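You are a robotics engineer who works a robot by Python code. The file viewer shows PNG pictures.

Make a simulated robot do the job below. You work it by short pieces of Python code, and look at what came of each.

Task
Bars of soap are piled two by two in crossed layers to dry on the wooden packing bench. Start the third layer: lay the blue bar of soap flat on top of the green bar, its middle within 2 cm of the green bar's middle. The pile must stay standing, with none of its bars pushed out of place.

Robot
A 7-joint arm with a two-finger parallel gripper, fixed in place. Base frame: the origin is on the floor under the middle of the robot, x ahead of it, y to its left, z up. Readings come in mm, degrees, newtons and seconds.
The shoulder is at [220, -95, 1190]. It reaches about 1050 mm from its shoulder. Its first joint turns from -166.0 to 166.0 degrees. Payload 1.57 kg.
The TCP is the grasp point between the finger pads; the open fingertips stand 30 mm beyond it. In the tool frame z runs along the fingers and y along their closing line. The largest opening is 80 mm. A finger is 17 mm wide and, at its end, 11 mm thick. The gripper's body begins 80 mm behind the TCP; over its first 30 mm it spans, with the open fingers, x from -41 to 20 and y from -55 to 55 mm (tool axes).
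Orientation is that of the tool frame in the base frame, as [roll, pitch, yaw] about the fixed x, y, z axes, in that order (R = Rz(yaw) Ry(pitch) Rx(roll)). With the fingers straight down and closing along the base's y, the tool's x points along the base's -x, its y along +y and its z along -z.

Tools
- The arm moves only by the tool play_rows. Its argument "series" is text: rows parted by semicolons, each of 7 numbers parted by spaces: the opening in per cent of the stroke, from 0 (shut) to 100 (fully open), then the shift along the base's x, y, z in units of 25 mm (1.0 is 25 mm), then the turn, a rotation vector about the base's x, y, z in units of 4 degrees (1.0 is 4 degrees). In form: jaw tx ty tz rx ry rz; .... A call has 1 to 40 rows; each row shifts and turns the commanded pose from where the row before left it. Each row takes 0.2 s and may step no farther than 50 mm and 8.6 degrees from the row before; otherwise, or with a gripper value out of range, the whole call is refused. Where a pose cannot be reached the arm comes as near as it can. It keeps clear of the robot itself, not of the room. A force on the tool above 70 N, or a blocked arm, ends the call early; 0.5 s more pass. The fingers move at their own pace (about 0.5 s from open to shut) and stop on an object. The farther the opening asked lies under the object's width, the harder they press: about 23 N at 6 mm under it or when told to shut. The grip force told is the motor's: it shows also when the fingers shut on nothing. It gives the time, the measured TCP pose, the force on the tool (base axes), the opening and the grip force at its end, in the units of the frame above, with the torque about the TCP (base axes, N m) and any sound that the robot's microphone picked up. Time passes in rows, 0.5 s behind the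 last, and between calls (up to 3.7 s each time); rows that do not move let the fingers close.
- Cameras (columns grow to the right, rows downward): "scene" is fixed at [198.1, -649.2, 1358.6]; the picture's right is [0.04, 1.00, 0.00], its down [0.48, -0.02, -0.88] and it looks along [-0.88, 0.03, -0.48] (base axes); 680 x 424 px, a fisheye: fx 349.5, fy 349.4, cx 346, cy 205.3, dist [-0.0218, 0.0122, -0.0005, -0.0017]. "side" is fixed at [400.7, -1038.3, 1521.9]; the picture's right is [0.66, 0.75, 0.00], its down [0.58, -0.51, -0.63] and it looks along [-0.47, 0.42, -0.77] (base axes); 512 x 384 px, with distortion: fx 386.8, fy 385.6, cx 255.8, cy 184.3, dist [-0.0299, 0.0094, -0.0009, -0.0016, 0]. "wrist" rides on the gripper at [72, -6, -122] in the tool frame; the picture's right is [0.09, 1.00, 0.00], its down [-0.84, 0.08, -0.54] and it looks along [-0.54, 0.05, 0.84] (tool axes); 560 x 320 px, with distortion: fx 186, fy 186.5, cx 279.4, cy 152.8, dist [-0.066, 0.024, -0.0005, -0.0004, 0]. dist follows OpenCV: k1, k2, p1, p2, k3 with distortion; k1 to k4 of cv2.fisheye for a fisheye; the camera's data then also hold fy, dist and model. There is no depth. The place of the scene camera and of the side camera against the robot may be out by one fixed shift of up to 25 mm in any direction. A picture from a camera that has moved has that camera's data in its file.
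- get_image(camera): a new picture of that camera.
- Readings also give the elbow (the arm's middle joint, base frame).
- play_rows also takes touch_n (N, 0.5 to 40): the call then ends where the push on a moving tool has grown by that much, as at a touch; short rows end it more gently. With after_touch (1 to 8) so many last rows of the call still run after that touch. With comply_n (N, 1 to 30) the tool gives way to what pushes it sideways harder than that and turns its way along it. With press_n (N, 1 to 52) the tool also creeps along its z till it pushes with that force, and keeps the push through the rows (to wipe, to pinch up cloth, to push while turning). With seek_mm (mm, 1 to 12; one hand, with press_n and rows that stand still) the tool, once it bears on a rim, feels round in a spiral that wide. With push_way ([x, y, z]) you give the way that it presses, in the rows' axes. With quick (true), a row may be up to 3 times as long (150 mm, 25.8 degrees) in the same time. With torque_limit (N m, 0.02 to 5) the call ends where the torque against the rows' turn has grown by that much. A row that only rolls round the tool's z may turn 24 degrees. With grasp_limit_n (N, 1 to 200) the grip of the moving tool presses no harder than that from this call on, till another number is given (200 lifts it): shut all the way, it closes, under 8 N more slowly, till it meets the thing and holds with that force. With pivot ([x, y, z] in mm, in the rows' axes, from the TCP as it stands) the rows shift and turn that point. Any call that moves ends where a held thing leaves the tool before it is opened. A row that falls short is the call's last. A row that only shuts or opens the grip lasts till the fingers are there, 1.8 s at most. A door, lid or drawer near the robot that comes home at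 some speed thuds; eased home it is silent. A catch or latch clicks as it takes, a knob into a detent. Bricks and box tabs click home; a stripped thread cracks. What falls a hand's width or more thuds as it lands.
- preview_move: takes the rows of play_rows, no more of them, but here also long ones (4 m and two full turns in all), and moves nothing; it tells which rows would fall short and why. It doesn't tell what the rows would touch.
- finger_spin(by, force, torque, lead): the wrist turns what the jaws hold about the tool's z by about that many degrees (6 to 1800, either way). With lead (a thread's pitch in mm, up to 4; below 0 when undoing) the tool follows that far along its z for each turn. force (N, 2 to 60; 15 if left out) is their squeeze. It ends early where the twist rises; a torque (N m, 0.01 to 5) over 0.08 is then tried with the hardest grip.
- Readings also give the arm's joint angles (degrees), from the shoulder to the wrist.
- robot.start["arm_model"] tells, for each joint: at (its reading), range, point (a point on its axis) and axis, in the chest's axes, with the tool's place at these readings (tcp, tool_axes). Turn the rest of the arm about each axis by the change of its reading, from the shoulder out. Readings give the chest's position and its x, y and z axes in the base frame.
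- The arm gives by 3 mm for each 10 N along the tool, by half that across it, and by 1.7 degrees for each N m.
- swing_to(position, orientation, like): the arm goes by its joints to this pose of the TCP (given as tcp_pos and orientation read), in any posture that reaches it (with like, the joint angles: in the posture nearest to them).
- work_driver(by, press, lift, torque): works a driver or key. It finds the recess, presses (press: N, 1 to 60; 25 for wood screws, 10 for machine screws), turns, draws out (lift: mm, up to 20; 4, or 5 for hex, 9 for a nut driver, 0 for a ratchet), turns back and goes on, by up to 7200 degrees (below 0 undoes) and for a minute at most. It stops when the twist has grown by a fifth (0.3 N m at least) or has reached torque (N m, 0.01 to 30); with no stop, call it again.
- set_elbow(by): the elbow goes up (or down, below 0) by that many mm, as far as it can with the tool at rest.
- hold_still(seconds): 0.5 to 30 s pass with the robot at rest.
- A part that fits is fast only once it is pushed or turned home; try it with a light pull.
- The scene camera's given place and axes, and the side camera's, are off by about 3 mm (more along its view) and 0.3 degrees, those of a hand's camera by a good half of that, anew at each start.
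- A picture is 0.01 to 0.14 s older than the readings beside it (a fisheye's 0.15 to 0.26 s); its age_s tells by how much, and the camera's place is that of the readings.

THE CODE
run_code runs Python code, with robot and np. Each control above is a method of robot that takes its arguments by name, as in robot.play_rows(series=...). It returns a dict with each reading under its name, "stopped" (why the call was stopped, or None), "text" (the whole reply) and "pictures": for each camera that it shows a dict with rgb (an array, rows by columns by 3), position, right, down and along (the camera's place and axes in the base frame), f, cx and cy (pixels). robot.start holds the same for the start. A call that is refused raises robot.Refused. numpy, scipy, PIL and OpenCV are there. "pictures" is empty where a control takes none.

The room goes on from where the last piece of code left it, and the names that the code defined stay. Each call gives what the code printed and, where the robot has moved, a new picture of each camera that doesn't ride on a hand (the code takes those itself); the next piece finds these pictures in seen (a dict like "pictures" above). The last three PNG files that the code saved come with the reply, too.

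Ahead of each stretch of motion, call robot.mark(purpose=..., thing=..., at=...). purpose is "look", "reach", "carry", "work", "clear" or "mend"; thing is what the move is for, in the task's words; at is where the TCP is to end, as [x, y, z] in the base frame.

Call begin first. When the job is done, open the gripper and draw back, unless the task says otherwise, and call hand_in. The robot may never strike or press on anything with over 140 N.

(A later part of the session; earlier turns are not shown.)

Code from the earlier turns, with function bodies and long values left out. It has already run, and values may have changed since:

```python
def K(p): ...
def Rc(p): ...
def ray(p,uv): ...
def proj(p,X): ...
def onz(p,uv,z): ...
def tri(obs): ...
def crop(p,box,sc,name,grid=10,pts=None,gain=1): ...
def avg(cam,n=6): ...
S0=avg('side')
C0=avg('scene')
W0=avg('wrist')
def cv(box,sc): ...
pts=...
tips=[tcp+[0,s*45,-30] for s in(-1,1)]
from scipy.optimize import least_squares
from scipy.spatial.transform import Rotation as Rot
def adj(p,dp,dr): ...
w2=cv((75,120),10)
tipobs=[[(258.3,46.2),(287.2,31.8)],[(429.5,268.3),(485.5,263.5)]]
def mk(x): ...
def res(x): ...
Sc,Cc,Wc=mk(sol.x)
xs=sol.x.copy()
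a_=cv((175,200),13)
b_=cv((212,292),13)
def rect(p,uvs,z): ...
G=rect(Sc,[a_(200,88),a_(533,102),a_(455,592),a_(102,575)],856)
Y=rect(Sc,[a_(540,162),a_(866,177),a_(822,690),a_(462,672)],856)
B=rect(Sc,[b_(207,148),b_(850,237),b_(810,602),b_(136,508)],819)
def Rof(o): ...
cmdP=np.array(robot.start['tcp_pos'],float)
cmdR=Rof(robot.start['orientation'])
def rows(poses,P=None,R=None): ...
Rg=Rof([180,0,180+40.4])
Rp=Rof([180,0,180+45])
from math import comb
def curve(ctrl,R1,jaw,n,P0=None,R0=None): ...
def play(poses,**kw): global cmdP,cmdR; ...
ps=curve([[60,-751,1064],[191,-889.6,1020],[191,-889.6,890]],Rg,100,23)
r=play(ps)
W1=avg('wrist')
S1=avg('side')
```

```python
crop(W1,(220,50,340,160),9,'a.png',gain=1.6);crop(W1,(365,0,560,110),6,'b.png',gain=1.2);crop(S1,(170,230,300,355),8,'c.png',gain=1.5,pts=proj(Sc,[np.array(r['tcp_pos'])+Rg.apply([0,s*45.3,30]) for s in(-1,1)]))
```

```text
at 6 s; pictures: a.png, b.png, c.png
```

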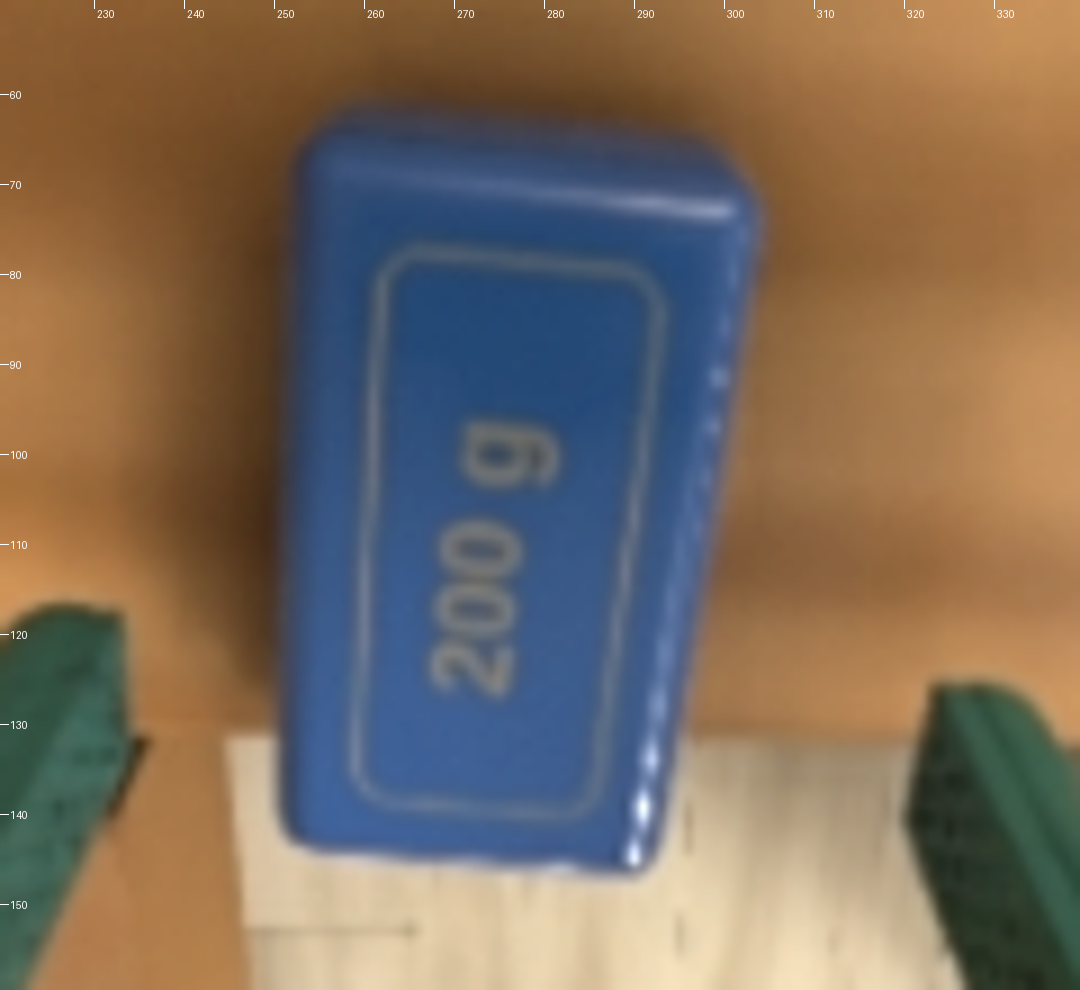

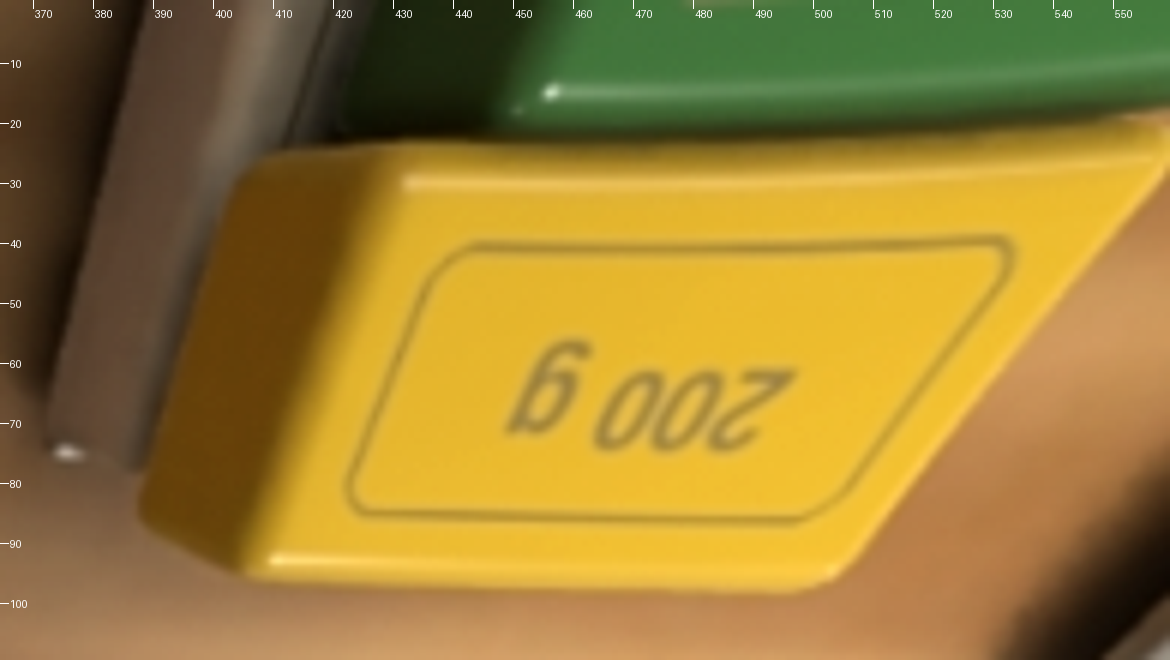

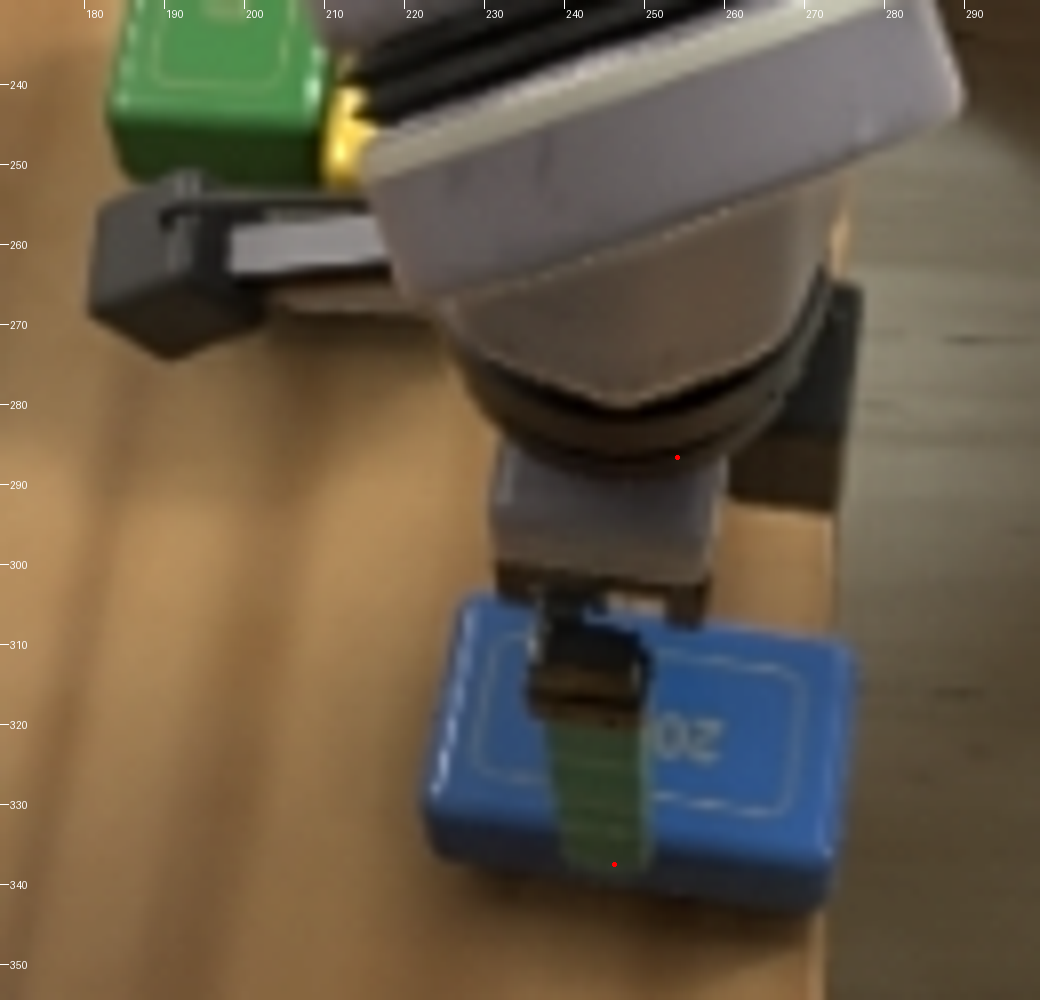

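```python
u_=cv((220,50),9);v_=cv((365,0),6)
P2={k:tuple(v)+(None,) for k,v in pts.items()}
P2.update({'b1':(b_(222,450),None,None,u_(384,249)),'b2':(b_(258,218),None,None,u_(665,272)),'b3':(b_(762,284),None,None,u_(590,819)),'b4':(b_(733,523),None,None,u_(353,801)),
'y1':(a_(535,614),None,w2(375,603),v_(444,246)),'y2':(a_(594,213),None,w2(502,452),v_(1038,239)),'y3':(a_(792,224),None,w2(642,537),v_(826,521)),'y4':(a_(756,626),None,w2(508,680),v_(337,514)),
'g1':(a_(178,524),None,w2(158,430),None),'g2':(a_(250,138),None,w2(283,262),None),'g3':(a_(452,149),None,w2(432,360),None),'g4':(a_(388,540),None,w2(303,520),None)})
n2=list(P2);R0t=Rof(robot.start['orientation']);R1t=Rof(r['orientation']);tip1=np.array(r['tcp_pos'])+R1t.apply([0,-45.3,30])
def wadj(p,Rt,x): return adj(p,Rt.apply(x[15:18]),Rt.apply(x[18:21]))
def mk2(x): return [adj(S0,x[0:3]+x[3:6],x[6:9]),adj(C0,x[0:3]+x[9:12],x[12:15]),wadj(W0,R0t,x),wadj(W1,R1t,x)]
def res2(x):
    cs=mk2(x);X=x[22:].reshape(-1,3);r=[]
    for j,k in enumerate(n2):
        for i in range(4):
            if P2[k][i] is not None: r+=list((proj(cs[i],X[j])[0]-P2[k][i])/0.6)
        if k[0] in'cp': r.append((X[j,2]-x[21])/0.5)
    for i in range(2): r+=list(((proj(cs[i],tips)-tipobs[i])/1.2).ravel())
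    r+=list((proj(cs[0],tip1)[0]-(245.3,336.5))/[.7,2])
    r+=list(x[0:3]/15)+list(x[3:6]/3)+list(x[6:9]/.3)+list(x[9:12]/3)+list(x[12:15]/.3)+list(x[15:18]/1.7)+list(x[18:21]/.25)
    return np.array(r)
cs=[Sc,Cc,Wc,W1]
X0=np.array([tri([(cs[i],v[i]) for i in range(4) if v[i] is not None])[0] for v in P2.values()])
sol=least_squares(res2,np.r_[xs[:22],X0.ravel()]);x2=sol.x
print(x2[:22],sol.cost)
XX=dict(zip(n2,x2[22:].reshape(-1,3)));cs=mk2(x2)
for c in 'byg':
    P=np.array([XX[c+str(i)] for i in(1,2,3,4)]);e=np.roll(P,-1,0)-P
    print(c,P.mean(0),P[:,2],np.linalg.norm(e,axis=1),np.degrees(np.arctan2(e[:,1],e[:,0])))
zb=np.mean([XX['b'+str(i)][2] for i in(1,2,3,4)])
rect(cs[3],[P2['b'+str(i)][3] for i in(1,2,3,4)],zb);rect(cs[3],[u_(296,140),u_(770,185),u_(655,880),u_(276,850)],zb-2);
```

```text
[-10.05  -7.46  -6.33  -0.09  -1.59  -1.66  -0.1    0.06  -0.04  -0.31
   1.3    1.41   0.31  -0.15   0.1    1.19   0.31  -1.13  -0.14   0.19
  -0.19 780.26] 11.239621958676164
b [ 193.67 -890.58  813.52] [811.98 814.92 814.14 813.04] [32.31 71.81 32.67 71.34] [ 132.22   40.33  -48.64 -140.05]
y [  39.23 -818.19  855.41] [855.6  855.95 855.11 854.97] [71.35 32.41 71.81 32.88] [ 135.09   46.66  -44.53 -134.15]
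g [  -8.74 -849.59  855.25] [854.76 855.89 855.68 854.67] [71.13 32.71 71.92 32.71] [ 135.21   44.94  -44.8  -136.45]
ctr [ 193.65 -890.56  813.52] len [32.14 71.64 32.27 71.31] ang [ 131.4    39.97  -49.19 -140.14]
ctr [ 193.46 -890.66  811.52] len [53.37 91.78 53.21 91.44] ang [ 130.85   39.86  -49.51 -140.04]
at 6 s; pictures: none, as the robot has not moved
```

```python
off=np.array(r['tcp_pos'])-cmdP
tg=np.array([193.6,-890.6,819.])
robot.mark(purpose='reach',thing='blue bar of soap',at=tg.tolist())
r=play(curve([tg-off+[0,0,35],tg-off],Rg,100,7))
W2=avg('wrist',3)
if r['stopped'] is None and np.linalg.norm(r['ft_force'])<4:
    r=play([(0,cmdP,cmdR)])
W3=avg('wrist')
crop(W3,(0,0,560,320),2,'a.png',40,gain=1.3)
```

```text
time_s: 7.4
tcp_pos: [192.1, -891.9, 844.0]
orientation: [178.2, -0.5, -139.7]
ft_force: [1.5, -2.8, 42.0]
ft_torque: [1.4, 1.01, 0.09]
finger_gap: 79.7
gripper_force: 0.1
joint angles: [93.3, 83.3, 6.5, 32.6, -30.7, 77.3, -150.8]
elbow: [198.3, -532.9, 1200.1]
joints allow a turn about the tool's z of: [340.0, -20.0]
chest position: [220.4, -0.8, 1189.7]
chest axes: [[1.0, 0.0, -0.0004], [0.0, 1.0, 0.0007], [0.0004, -0.0007, 1.0]]
at 7 s; pictures: scene, side, a.png
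```

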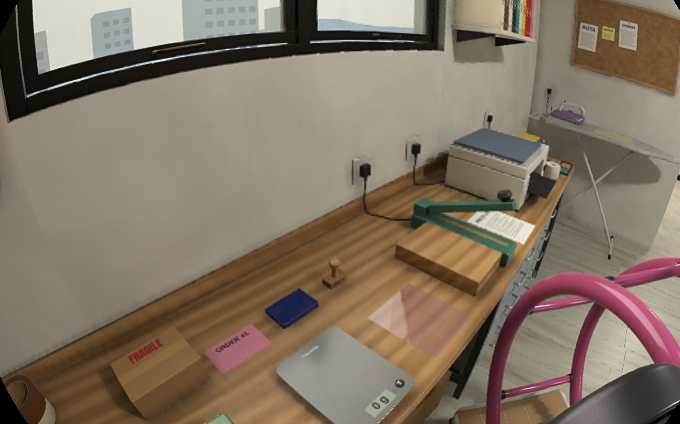

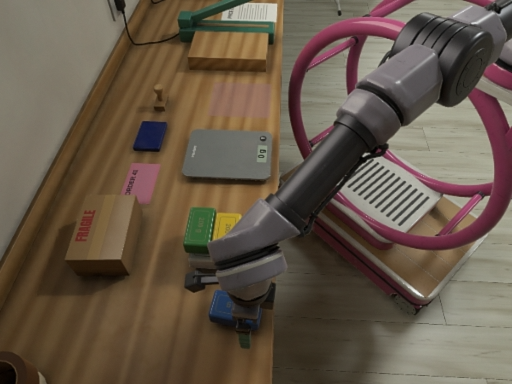

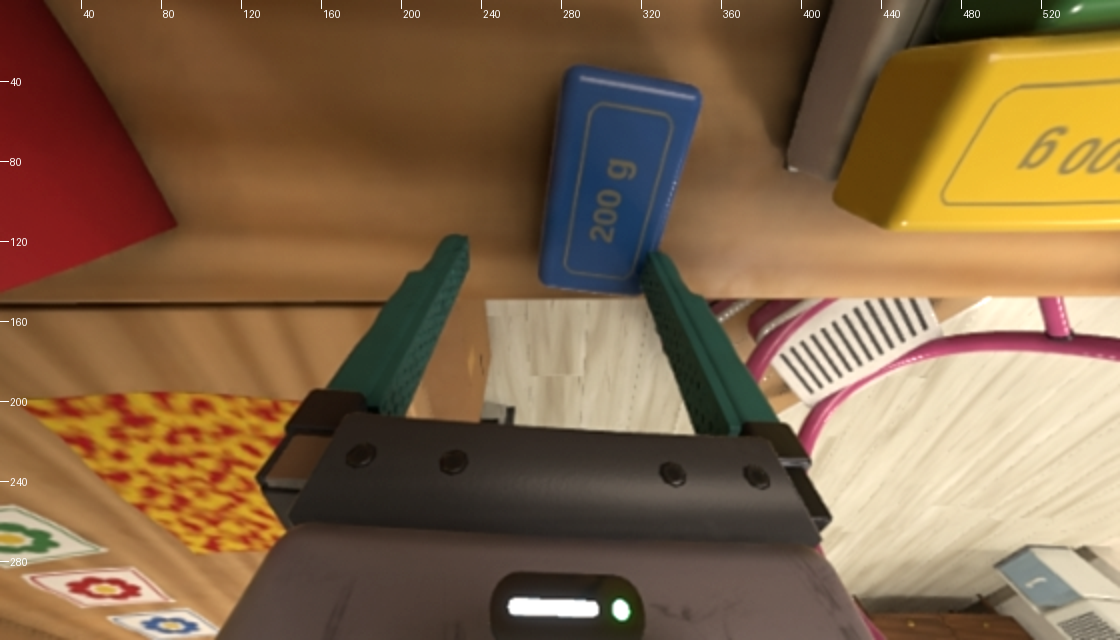

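```python
print(r['stopped'],cmdP)
S3=avg('side')
crop(W3,(250,20,370,160),8,'a.png',gain=1.6);crop(S3,(170,195,300,360),7,'b.png',gain=1.5,pts=proj(Sc,np.r_[G,Y,B]))
```

```text
None [ 192.8 -892.6  820. ]
at 7 s; pictures: a.png, b.png
```

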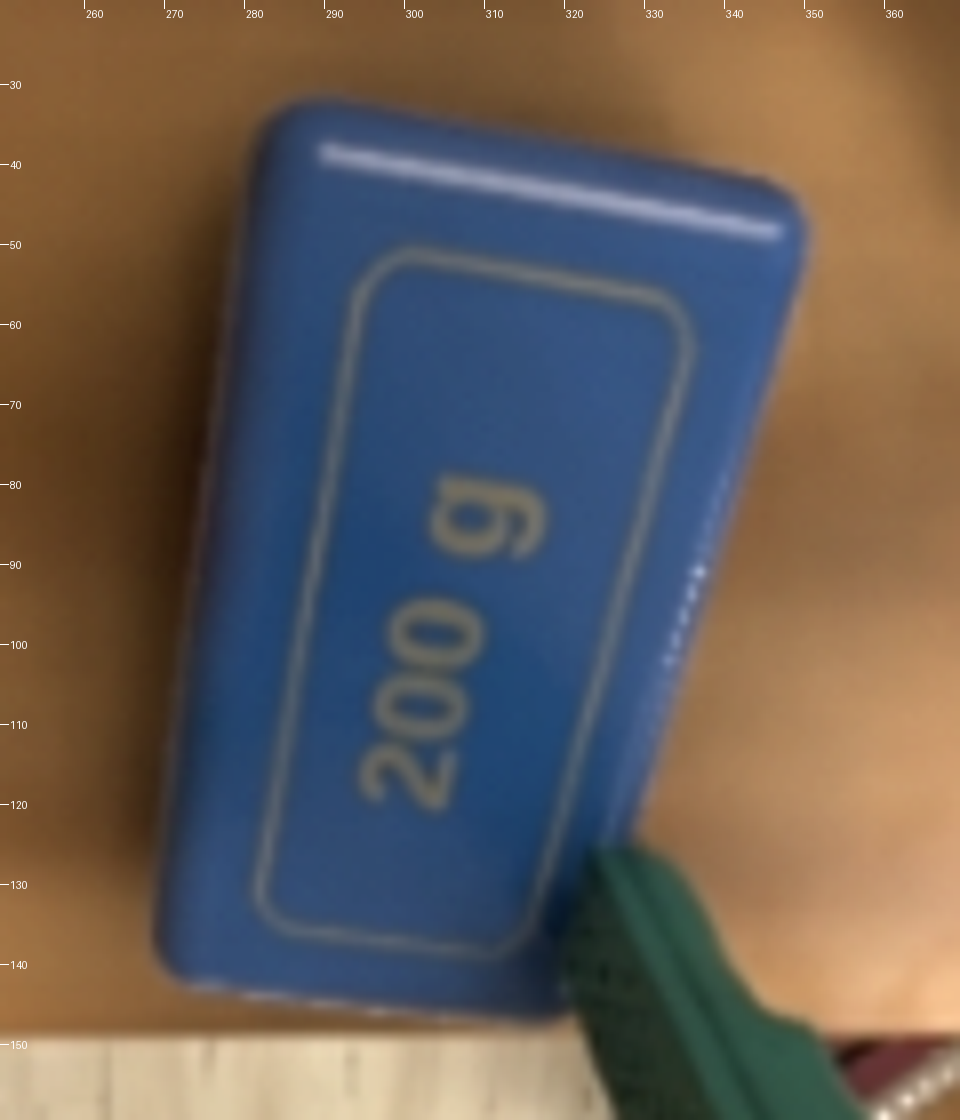

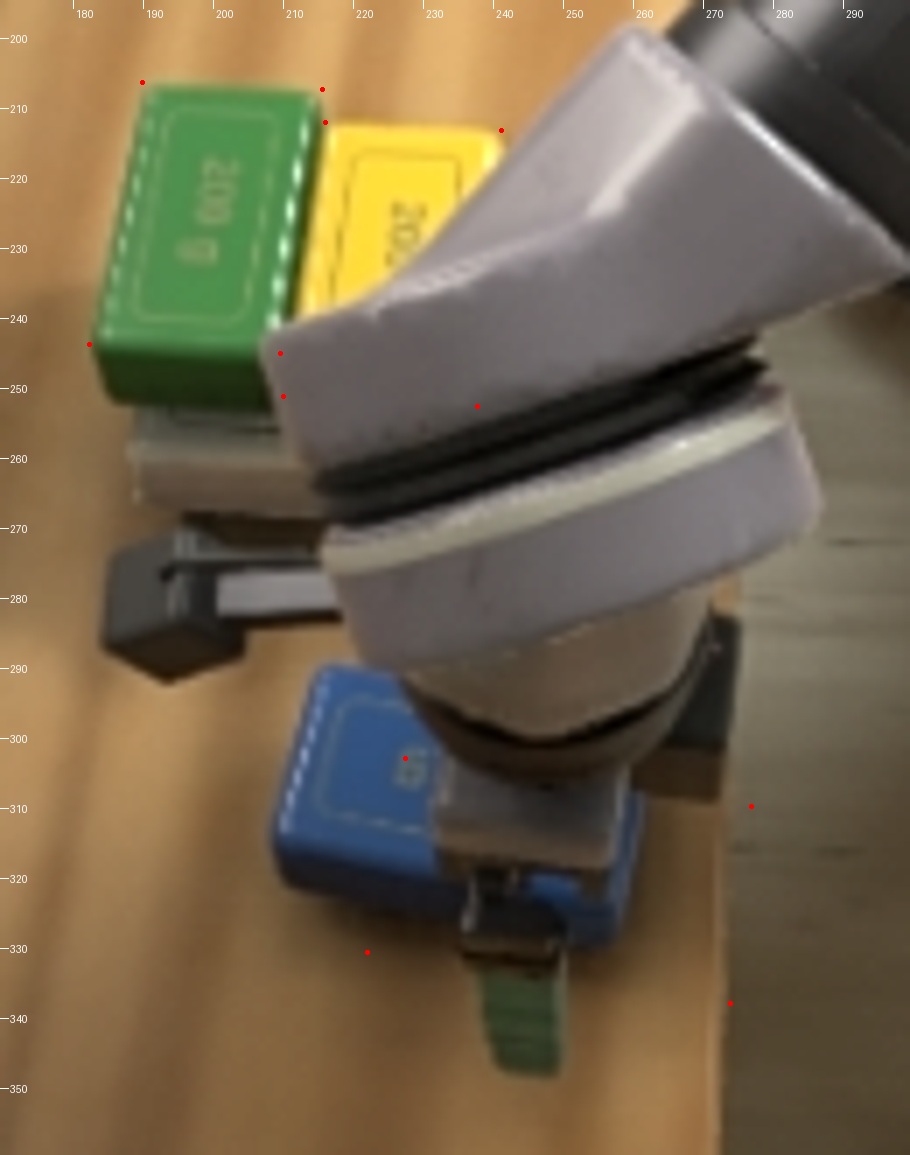

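```python
t_=cv((250,20),8)
W3c=wadj(W3,Rof(r['orientation']),x2)
Bn=rect(W3c,[t_(367,246),t_(700,303),t_(522,956),t_(255,926)],815)
e_=cv((170,195),7)
print(onz(cs[0],e_(343,691),815),onz(cs[0],e_(317,815),815))
bc=Bn.mean(0);d=(Bn[2]-Bn[1])+(Bn[3]-Bn[0]);hd=np.degrees(np.arctan2(d[1],d[0]));print(bc,hd)
Rg2=Rof([180,0,180+hd])
over=np.array([bc[0],bc[1],872.])-off
ps=[(100,cmdP+[0,0,dz],cmdR) for dz in(8,22,35)]
p0=ps[-1][1];w=(Rg2*cmdR.inv()).as_rotvec()
for s,z in((.08,865),(.32,871),(.64,873),(.9,873),(1,873)):
    ps.append((100,np.r_[(p0+(over-p0)*s)[:2],z],Rot.from_rotvec(w*s)*cmdR))
robot.mark(purpose='mend',thing='blue bar of soap',at=[float(bc[0]),float(bc[1]),872.])
r=play(ps)
W4=avg('wrist');W4c=wadj(W4,Rof(r['orientation']),x2)
crop(W4,(0,0,560,320),2,'a.png',40,gain=1.3,pts=proj(W4c,Bn))
```

```text
ctr [ 156.37 -894.94  815.  ] len [32.03 70.01 31.65 70.06] ang [ 127.66   37.37  -52.26 -142.31]
[ 116.49 -901.46  815.  ] [ 139.23 -927.92  815.  ]
[ 156.37 -894.94  815.  ] 37.53011919310569
time_s: 9.5
tcp_pos: [154.6, -893.7, 872.6]
orientation: [179.7, 0.1, -142.7]
ft_force: [0.0, 0.0, 0.9]
ft_torque: [0.01, -0.01, 0.02]
finger_gap: 80.1
gripper_force: 0.1
joint angles: [96.7, 79.6, 7.0, 35.8, -29.2, 76.7, -151.1]
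elbow: [175.5, -526.9, 1231.7]
joints allow a turn about the tool's z of: [350.0, -20.0]
chest position: [221.0, -3.0, 1189.2]
chest axes: [[1.0, 0.0, -0.0005], [0.0, 1.0, 0.0023], [0.0005, -0.0023, 1.0]]
at 9 s; pictures: scene, side, a.png
```

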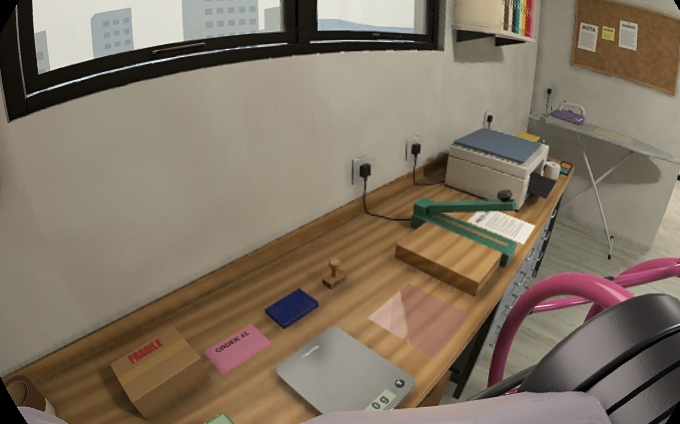

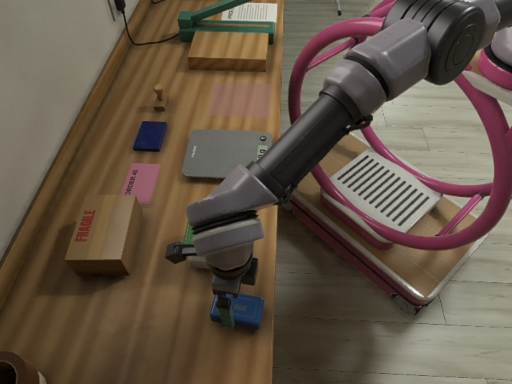

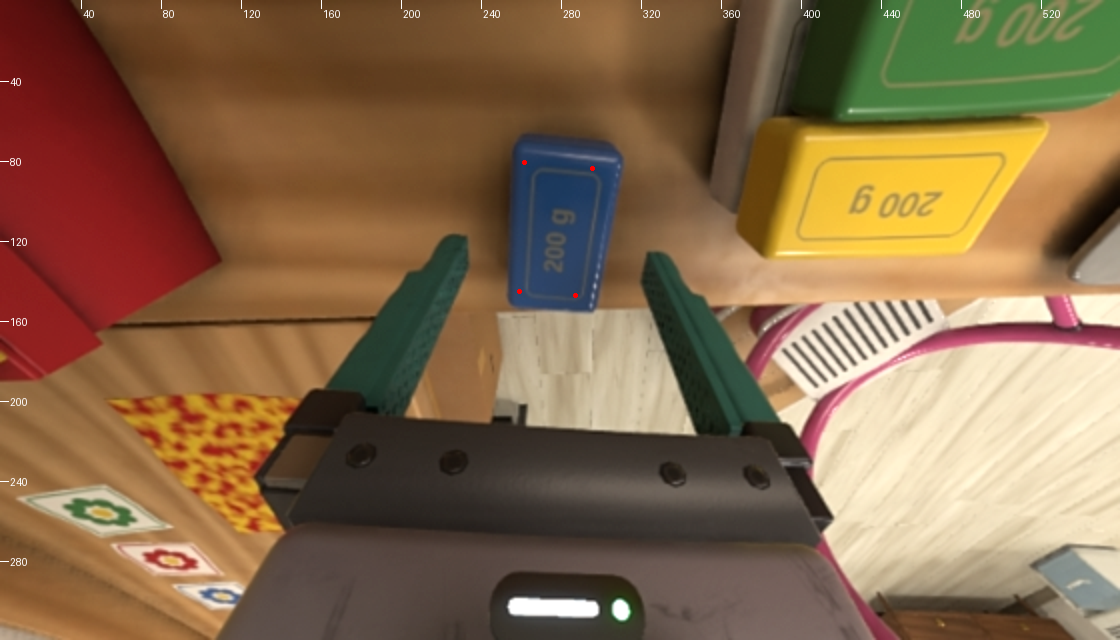

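```python
W5=avg('wrist');S5=avg('side')
crop(W5,(220,55,340,165),9,'a.png',gain=1.6);crop(W5,(350,0,560,140),6,'b.png',gain=1.2,pts=proj(W4c,[XX[k] for k in('y1','y2','y3','y4','g3','g4')]));crop(S5,(195,270,275,340),10,'c.png',gain=1.5)
print(np.abs(W5['rgb'].astype(float)-W4['rgb']).mean(),W5['position'],W4['position'])
```

```text
0.43615885416666667 [ 102.3 -942.2  995.3] [ 102.3 -942.2  995.3]
at 9 s; pictures: a.png, b.png, c.png
```

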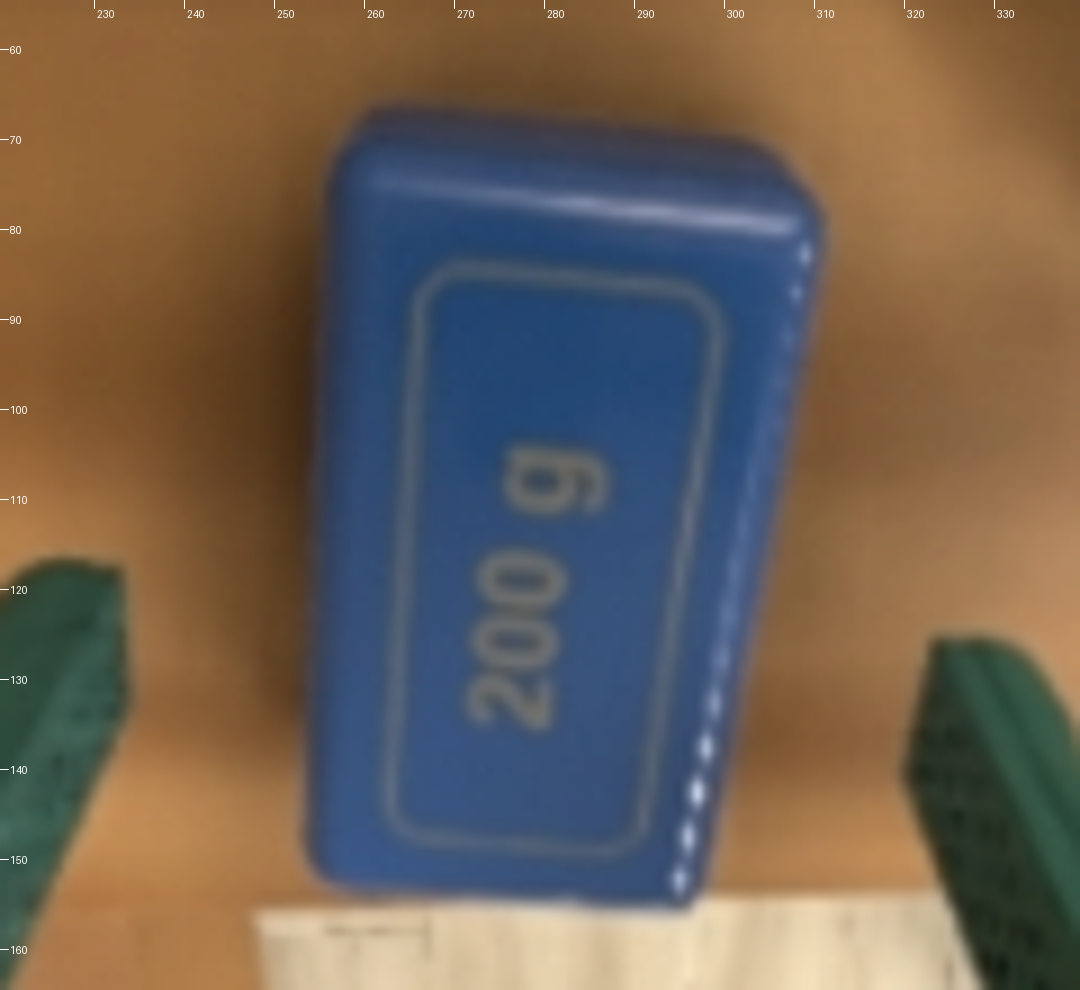

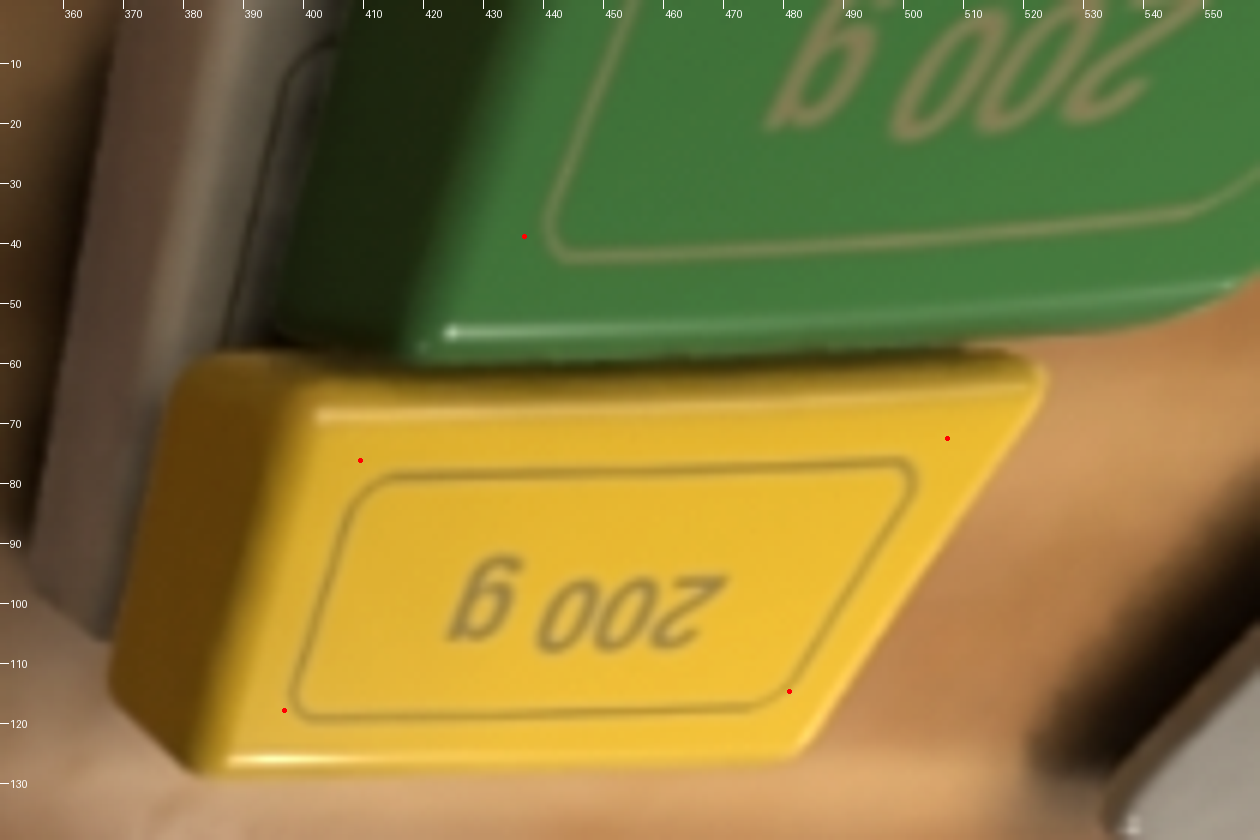

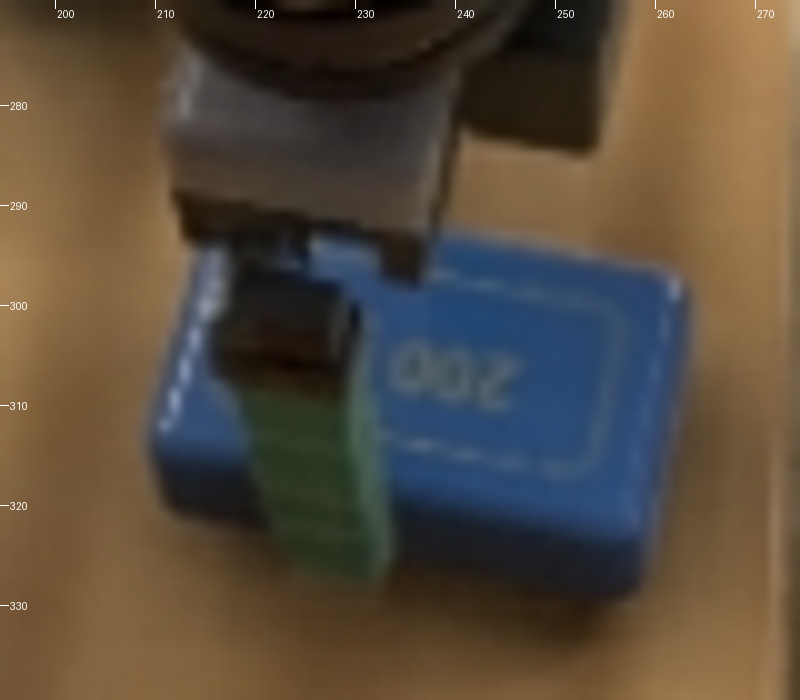

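```python
t_=cv((220,55),9)
Bn=rect(W4c,[t_(421,264),t_(724,292),t_(638,856),t_(389,838)],815)
bc=Bn.mean(0)
off=np.array(r['tcp_pos'])-cmdP
tg=np.array([bc[0],bc[1],819.])
robot.mark(purpose='reach',thing='blue bar of soap',at=tg.tolist())
r=play(curve([tg-off+[0,0,35],tg-off],Rg2,100,6),touch_n=6)
print(r['stopped'])
W6=avg('wrist');W6c=wadj(W6,Rof(r['orientation']),x2)
crop(W6,(0,0,560,320),2,'a.png',40,gain=1.3,pts=proj(W6c,Bn))
```

```text
ctr [ 156.02 -889.92  815.  ] len [32.08 70.36 31.75 70.42] ang [ 127.69   37.17  -52.21 -142.56]
time_s: 12.1
tcp_pos: [156.3, -892.5, 821.5]
orientation: [179.7, 0.1, -142.7]
ft_force: [0.4, 0.3, 0.1]
ft_torque: [0.05, 0.01, 0.01]
finger_gap: 80.1
gripper_force: 0.1
joint angles: [96.5, 85.0, 7.1, 32.3, -28.7, 74.3, -150.3]
elbow: [174.2, -530.1, 1188.0]
joints allow a turn about the tool's z of: [340.0, -20.0]
chest position: [221.0, -3.0, 1189.2]
chest axes: [[1.0, 0.0, -0.0005], [0.0, 1.0, 0.0024], [0.0005, -0.0024, 1.0]]
None
at 12 s; pictures: scene, side, a.png
```

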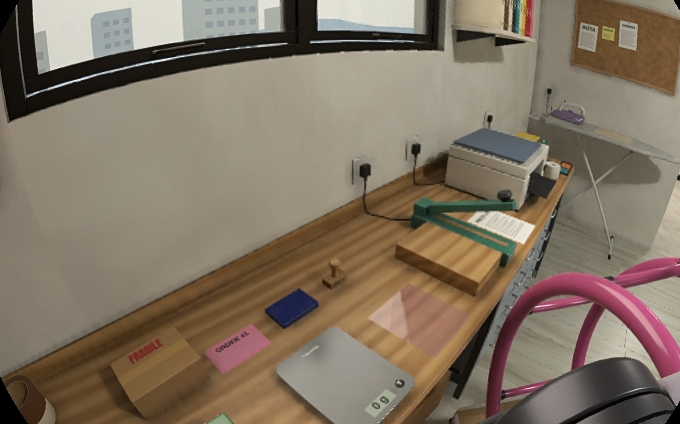

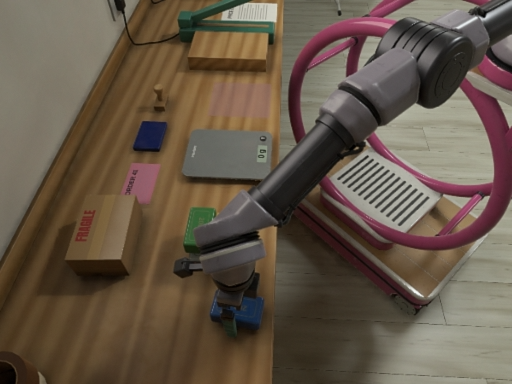

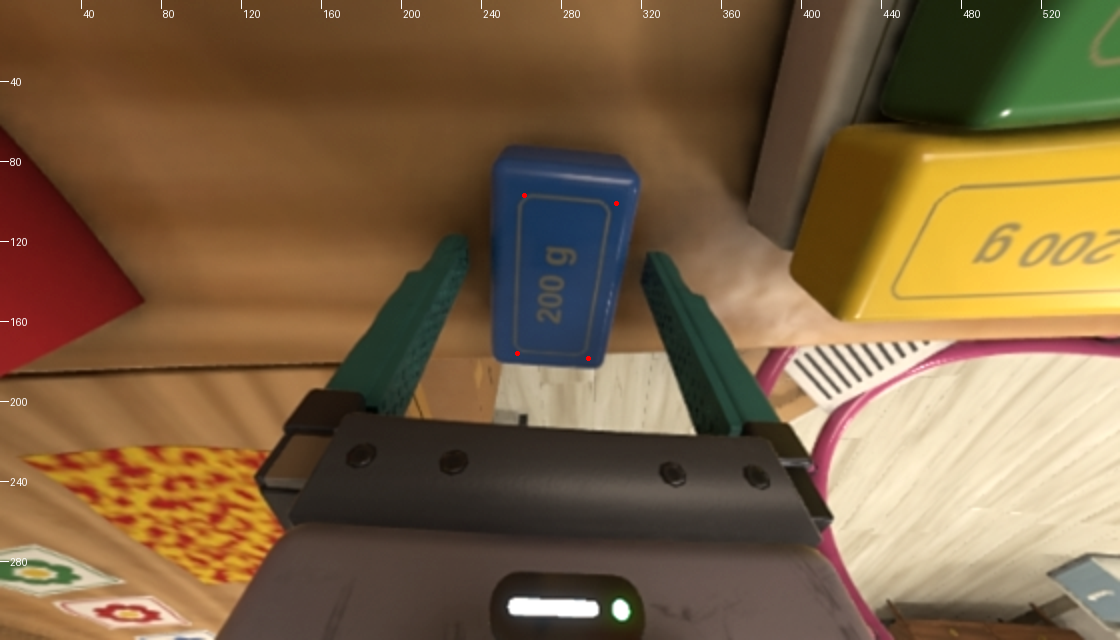

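```python
robot.mark(purpose='reach',thing='blue bar of soap',at=r['tcp_pos'])
r=play([(0,cmdP,cmdR)])
W7=avg('wrist');W7c=wadj(W7,Rof(r['orientation']),x2);rg=r
crop(W7,(200,55,360,205),7,'a.png',gain=1.5)
```

```text
time_s: 13.2
tcp_pos: [156.7, -891.9, 820.5]
orientation: [179.9, 0.0, -142.6]
ft_force: [0.6, -0.1, -0.1]
mean force: [-0.01, 0.22, 0.11]
ft_torque: [-0.01, -0.01, -0.01]
finger_gap: 54.6
gripper_force: 23.2
joint angles: [96.5, 84.9, 7.1, 32.5, -28.6, 73.9, -150.2]
elbow: [174.2, -530.1, 1188.0]
joints allow a turn about the tool's z of: [340.0, -20.0]
chest position: [221.0, -3.1, 1189.2]
chest axes: [[1.0, 0.0, -0.0005], [0.0, 1.0, 0.0024], [0.0005, -0.0024, 1.0]]
at 13 s; pictures: scene, side, a.png
```

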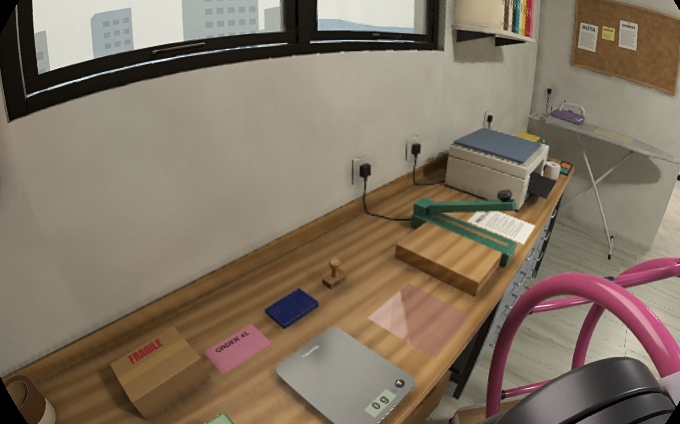

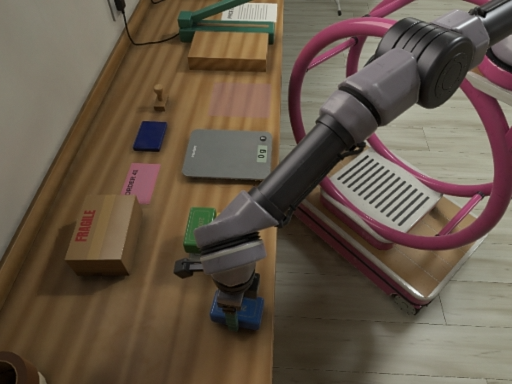

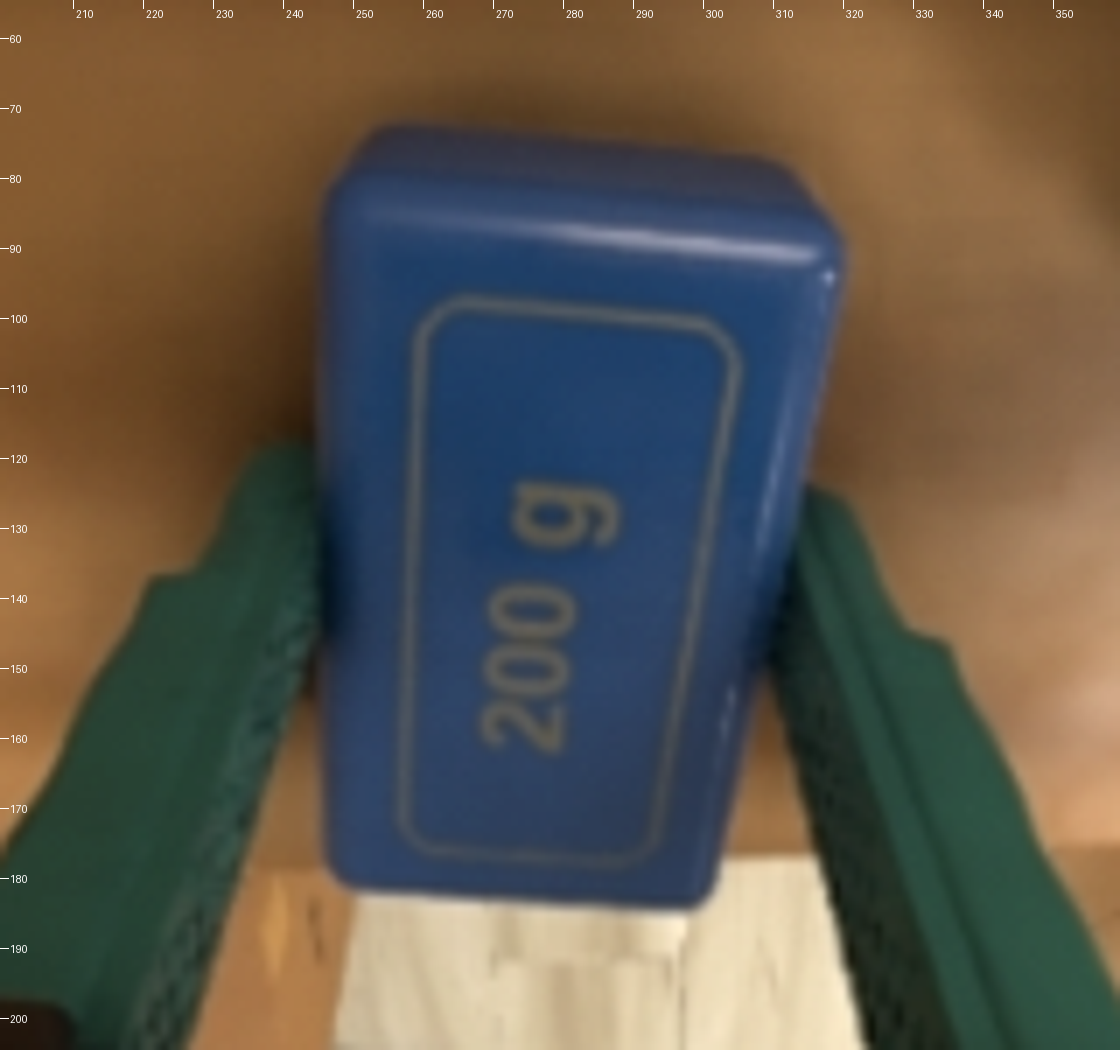

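```python
t_=cv((200,55),7)
Bh=rect(W7c,[t_(421,297),t_(743,327),t_(651,865),t_(404,849)],815)
inhand=Rof(rg['orientation']).inv().apply(Bh.mean(0)-rg['tcp_pos']);print('in hand',inhand)
off=np.array(r['tcp_pos'])-cmdP
gc=np.mean([XX['g%d'%i] for i in(1,2,3,4)],0)
pl=gc[:2]+3*np.array([.707,.707])
end=np.r_[pl,922.]
ps=curve([np.r_[cmdP[:2],930],np.r_[cmdP[:2],975],np.r_[pl,975],end],Rp,0,15)
for j,p,_ in ps: print(p.round(0),round(float(np.linalg.norm(p[:2]-cmdP[:2]))))
assert all(p[2]>918 for j,p,_ in ps if np.linalg.norm(p[:2]-cmdP[:2])>30)
print(robot.preview_move(series=rows(ps))['text'])
robot.mark(purpose='carry',thing='blue bar of soap',at=[float(pl[0]),float(pl[1]),895.])
r=play(ps);print(r['stopped'])
W8=avg('wrist');W8c=wadj(W8,Rof(r['orientation']),x2);S8=avg('side')
crop(W8,(190,50,370,210),6,'a.png',gain=1.5,pts=proj(W8c,[XX[c+str(i)] for c in'gy' for i in(1,2,3,4)]));crop(S8,(160,170,260,280),9,'b.png',gain=1.4,pts=proj(Sc,np.r_[G,Y]))
```

```text
ctr [ 155.7  -892.28  815.  ] len [32.13 69.74 31.59 69.97] ang [ 127.52   37.47  -52.08 -142.09]
in hand [1.03 0.3  5.5 ]
[ 157. -893.  823.] 0
[ 157. -893.  832.] 0
[ 157. -893.  847.] 0
[ 156. -893.  867.] 1
[ 153. -892.  891.] 4
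[ 144. -890.  916.] 13
[ 127. -885.  939.] 32
[ 101. -878.  952.] 58
[  73. -870.  958.] 87
[  47. -862.  957.] 114
[  24. -856.  952.] 138
[   7. -851.  944.] 156
[  -3. -848.  934.] 166
[  -6. -848.  925.] 170
[  -7. -847.  922.] 170
every row is in reach
time_s: 16.5
tcp_pos: [-6.1, -843.9, 925.2]
orientation: [-180.0, 0.2, -135.2]
ft_force: [-0.4, 0.6, -1.7]
ft_torque: [0.01, 0.01, -0.01]
finger_gap: 54.6
gripper_force: 22.6
joint angles: [110.1, 70.5, 8.2, 47.9, -29.0, 73.1, -168.4]
elbow: [79.9, -494.9, 1296.0]
joints allow a turn about the tool's z of: [360.0, -10.0]
chest position: [220.8, -3.0, 1189.2]
chest axes: [[1.0, -0.0001, -0.0004], [0.0001, 1.0, 0.0023], [0.0004, -0.0023, 1.0]]
None
at 17 s; pictures: scene, side, a.png, b.png
```

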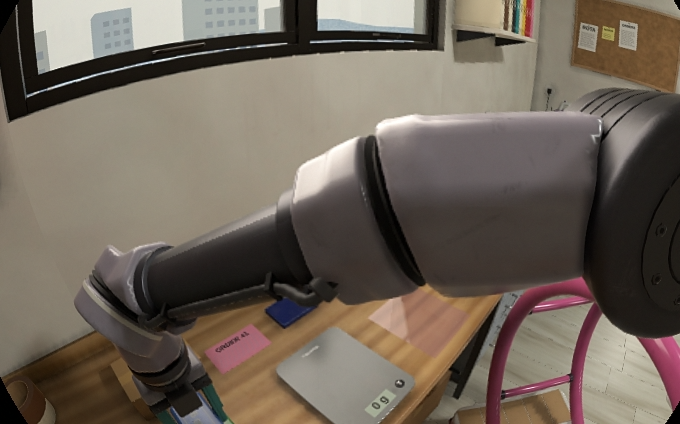

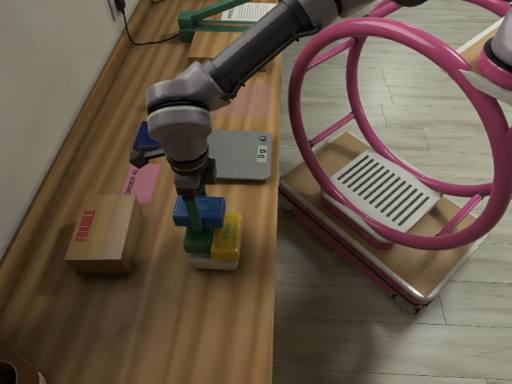

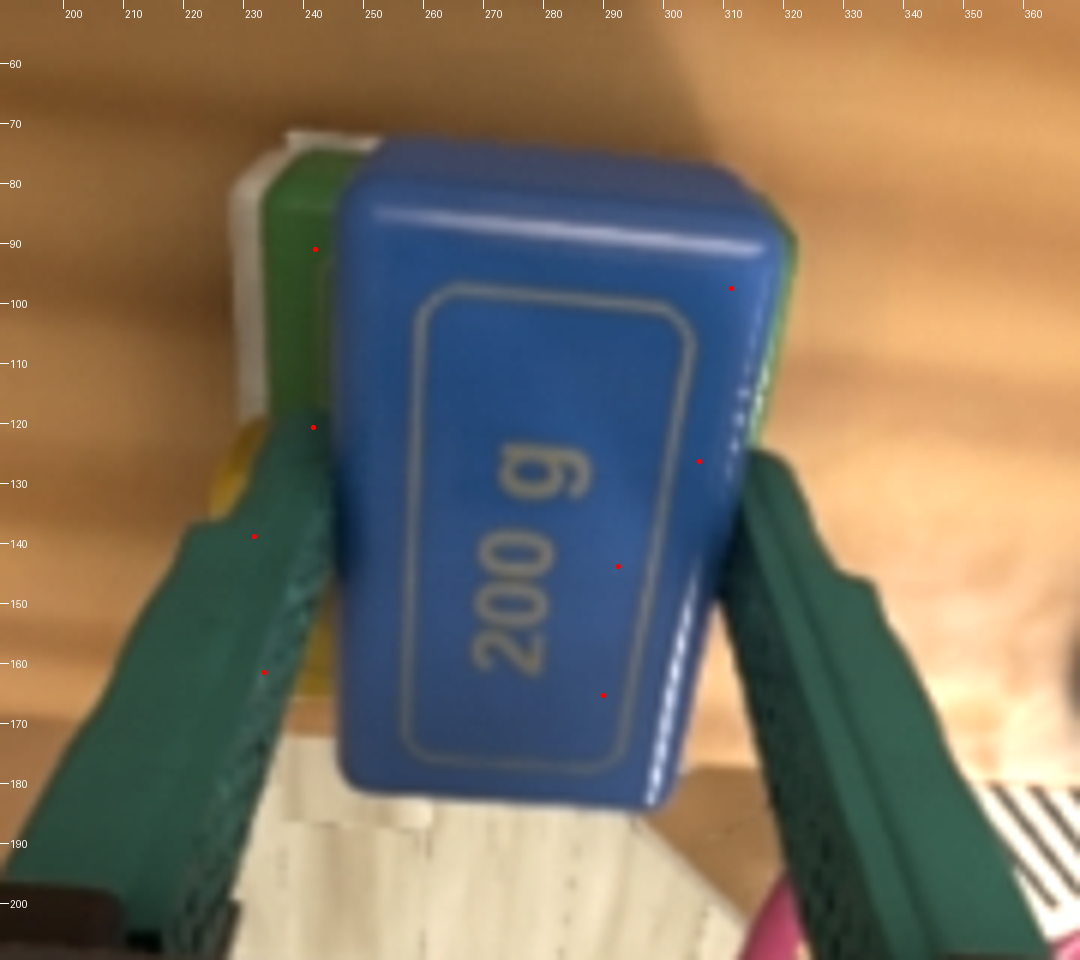

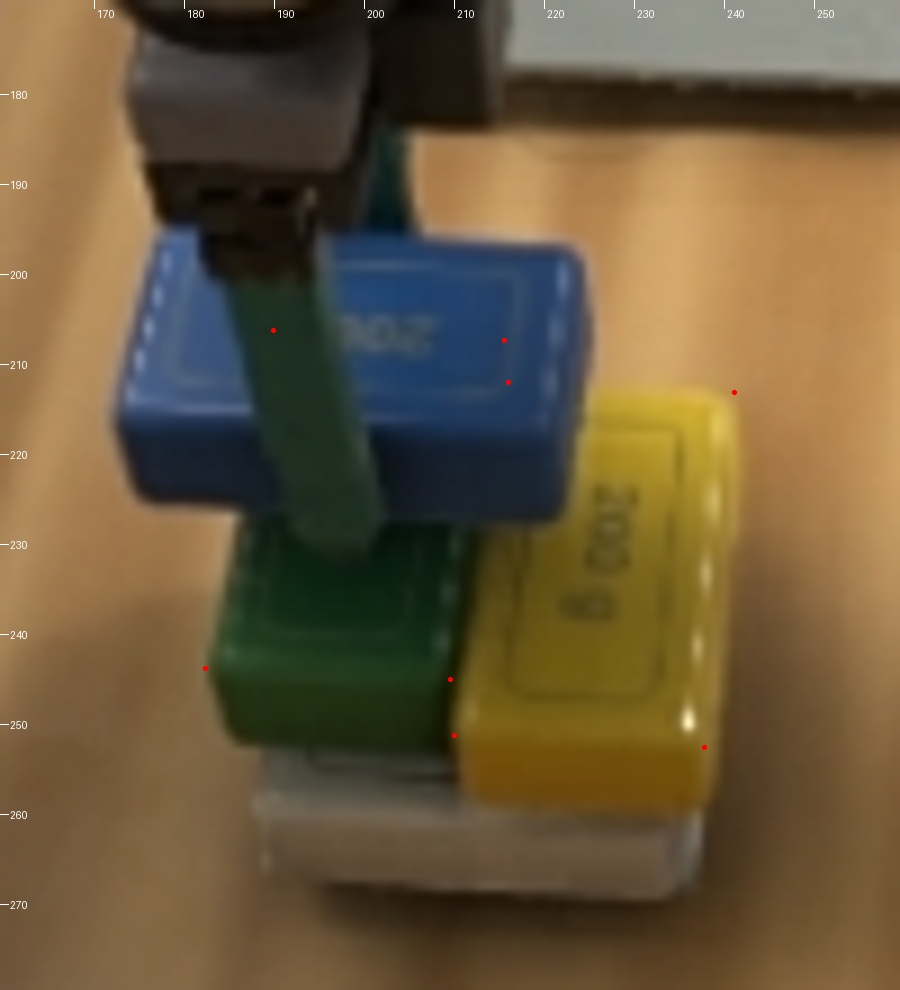

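```python
e_=cv((160,170),9);t_=cv((190,50),6)
Bs=rect(cs[0],[e_(185,257),e_(523,268),e_(506,398),e_(165,386)],919.7)
Gs=rect(cs[0],[P2['g%d'%i][0] for i in(1,2,3,4)],854)
bw=np.array(r['tcp_pos'])+Rof(r['orientation']).apply(inhand);print('blue by tcp',bw)
ax=np.array([[.707,.707],[-.707,.707]])
print('side offset (to yellow, along green)',ax@(Bs.mean(0)-Gs.mean(0))[:2])
for n,u in dict(gleft=t_(265,300),gright=t_(785,320),gtopedge=t_(300,197)).items(): print(n,ax@(onz(W8c,u,851)-bw)[:2])
```

```text
ctr [  -6.68 -844.8   919.7 ] len [72.67 33.86 71.26 33.77] ang [  46.16  -43.87 -133.94  138.53]
ctr [  -9.68 -849.31  854.  ] len [72.03 32.71 72.68 32.24] ang [ 135.6    44.7   -44.78 -136.45]
blue by tcp [  -7.02 -844.4   919.7 ]
side offset (to yellow, along green) [5.31 1.07]
gleft [-10.42 -47.5 ]
gright [-15.33  44.82]
gtopedge [-28.64 -41.02]
at 17 s; pictures: none, as the robot has not moved
```

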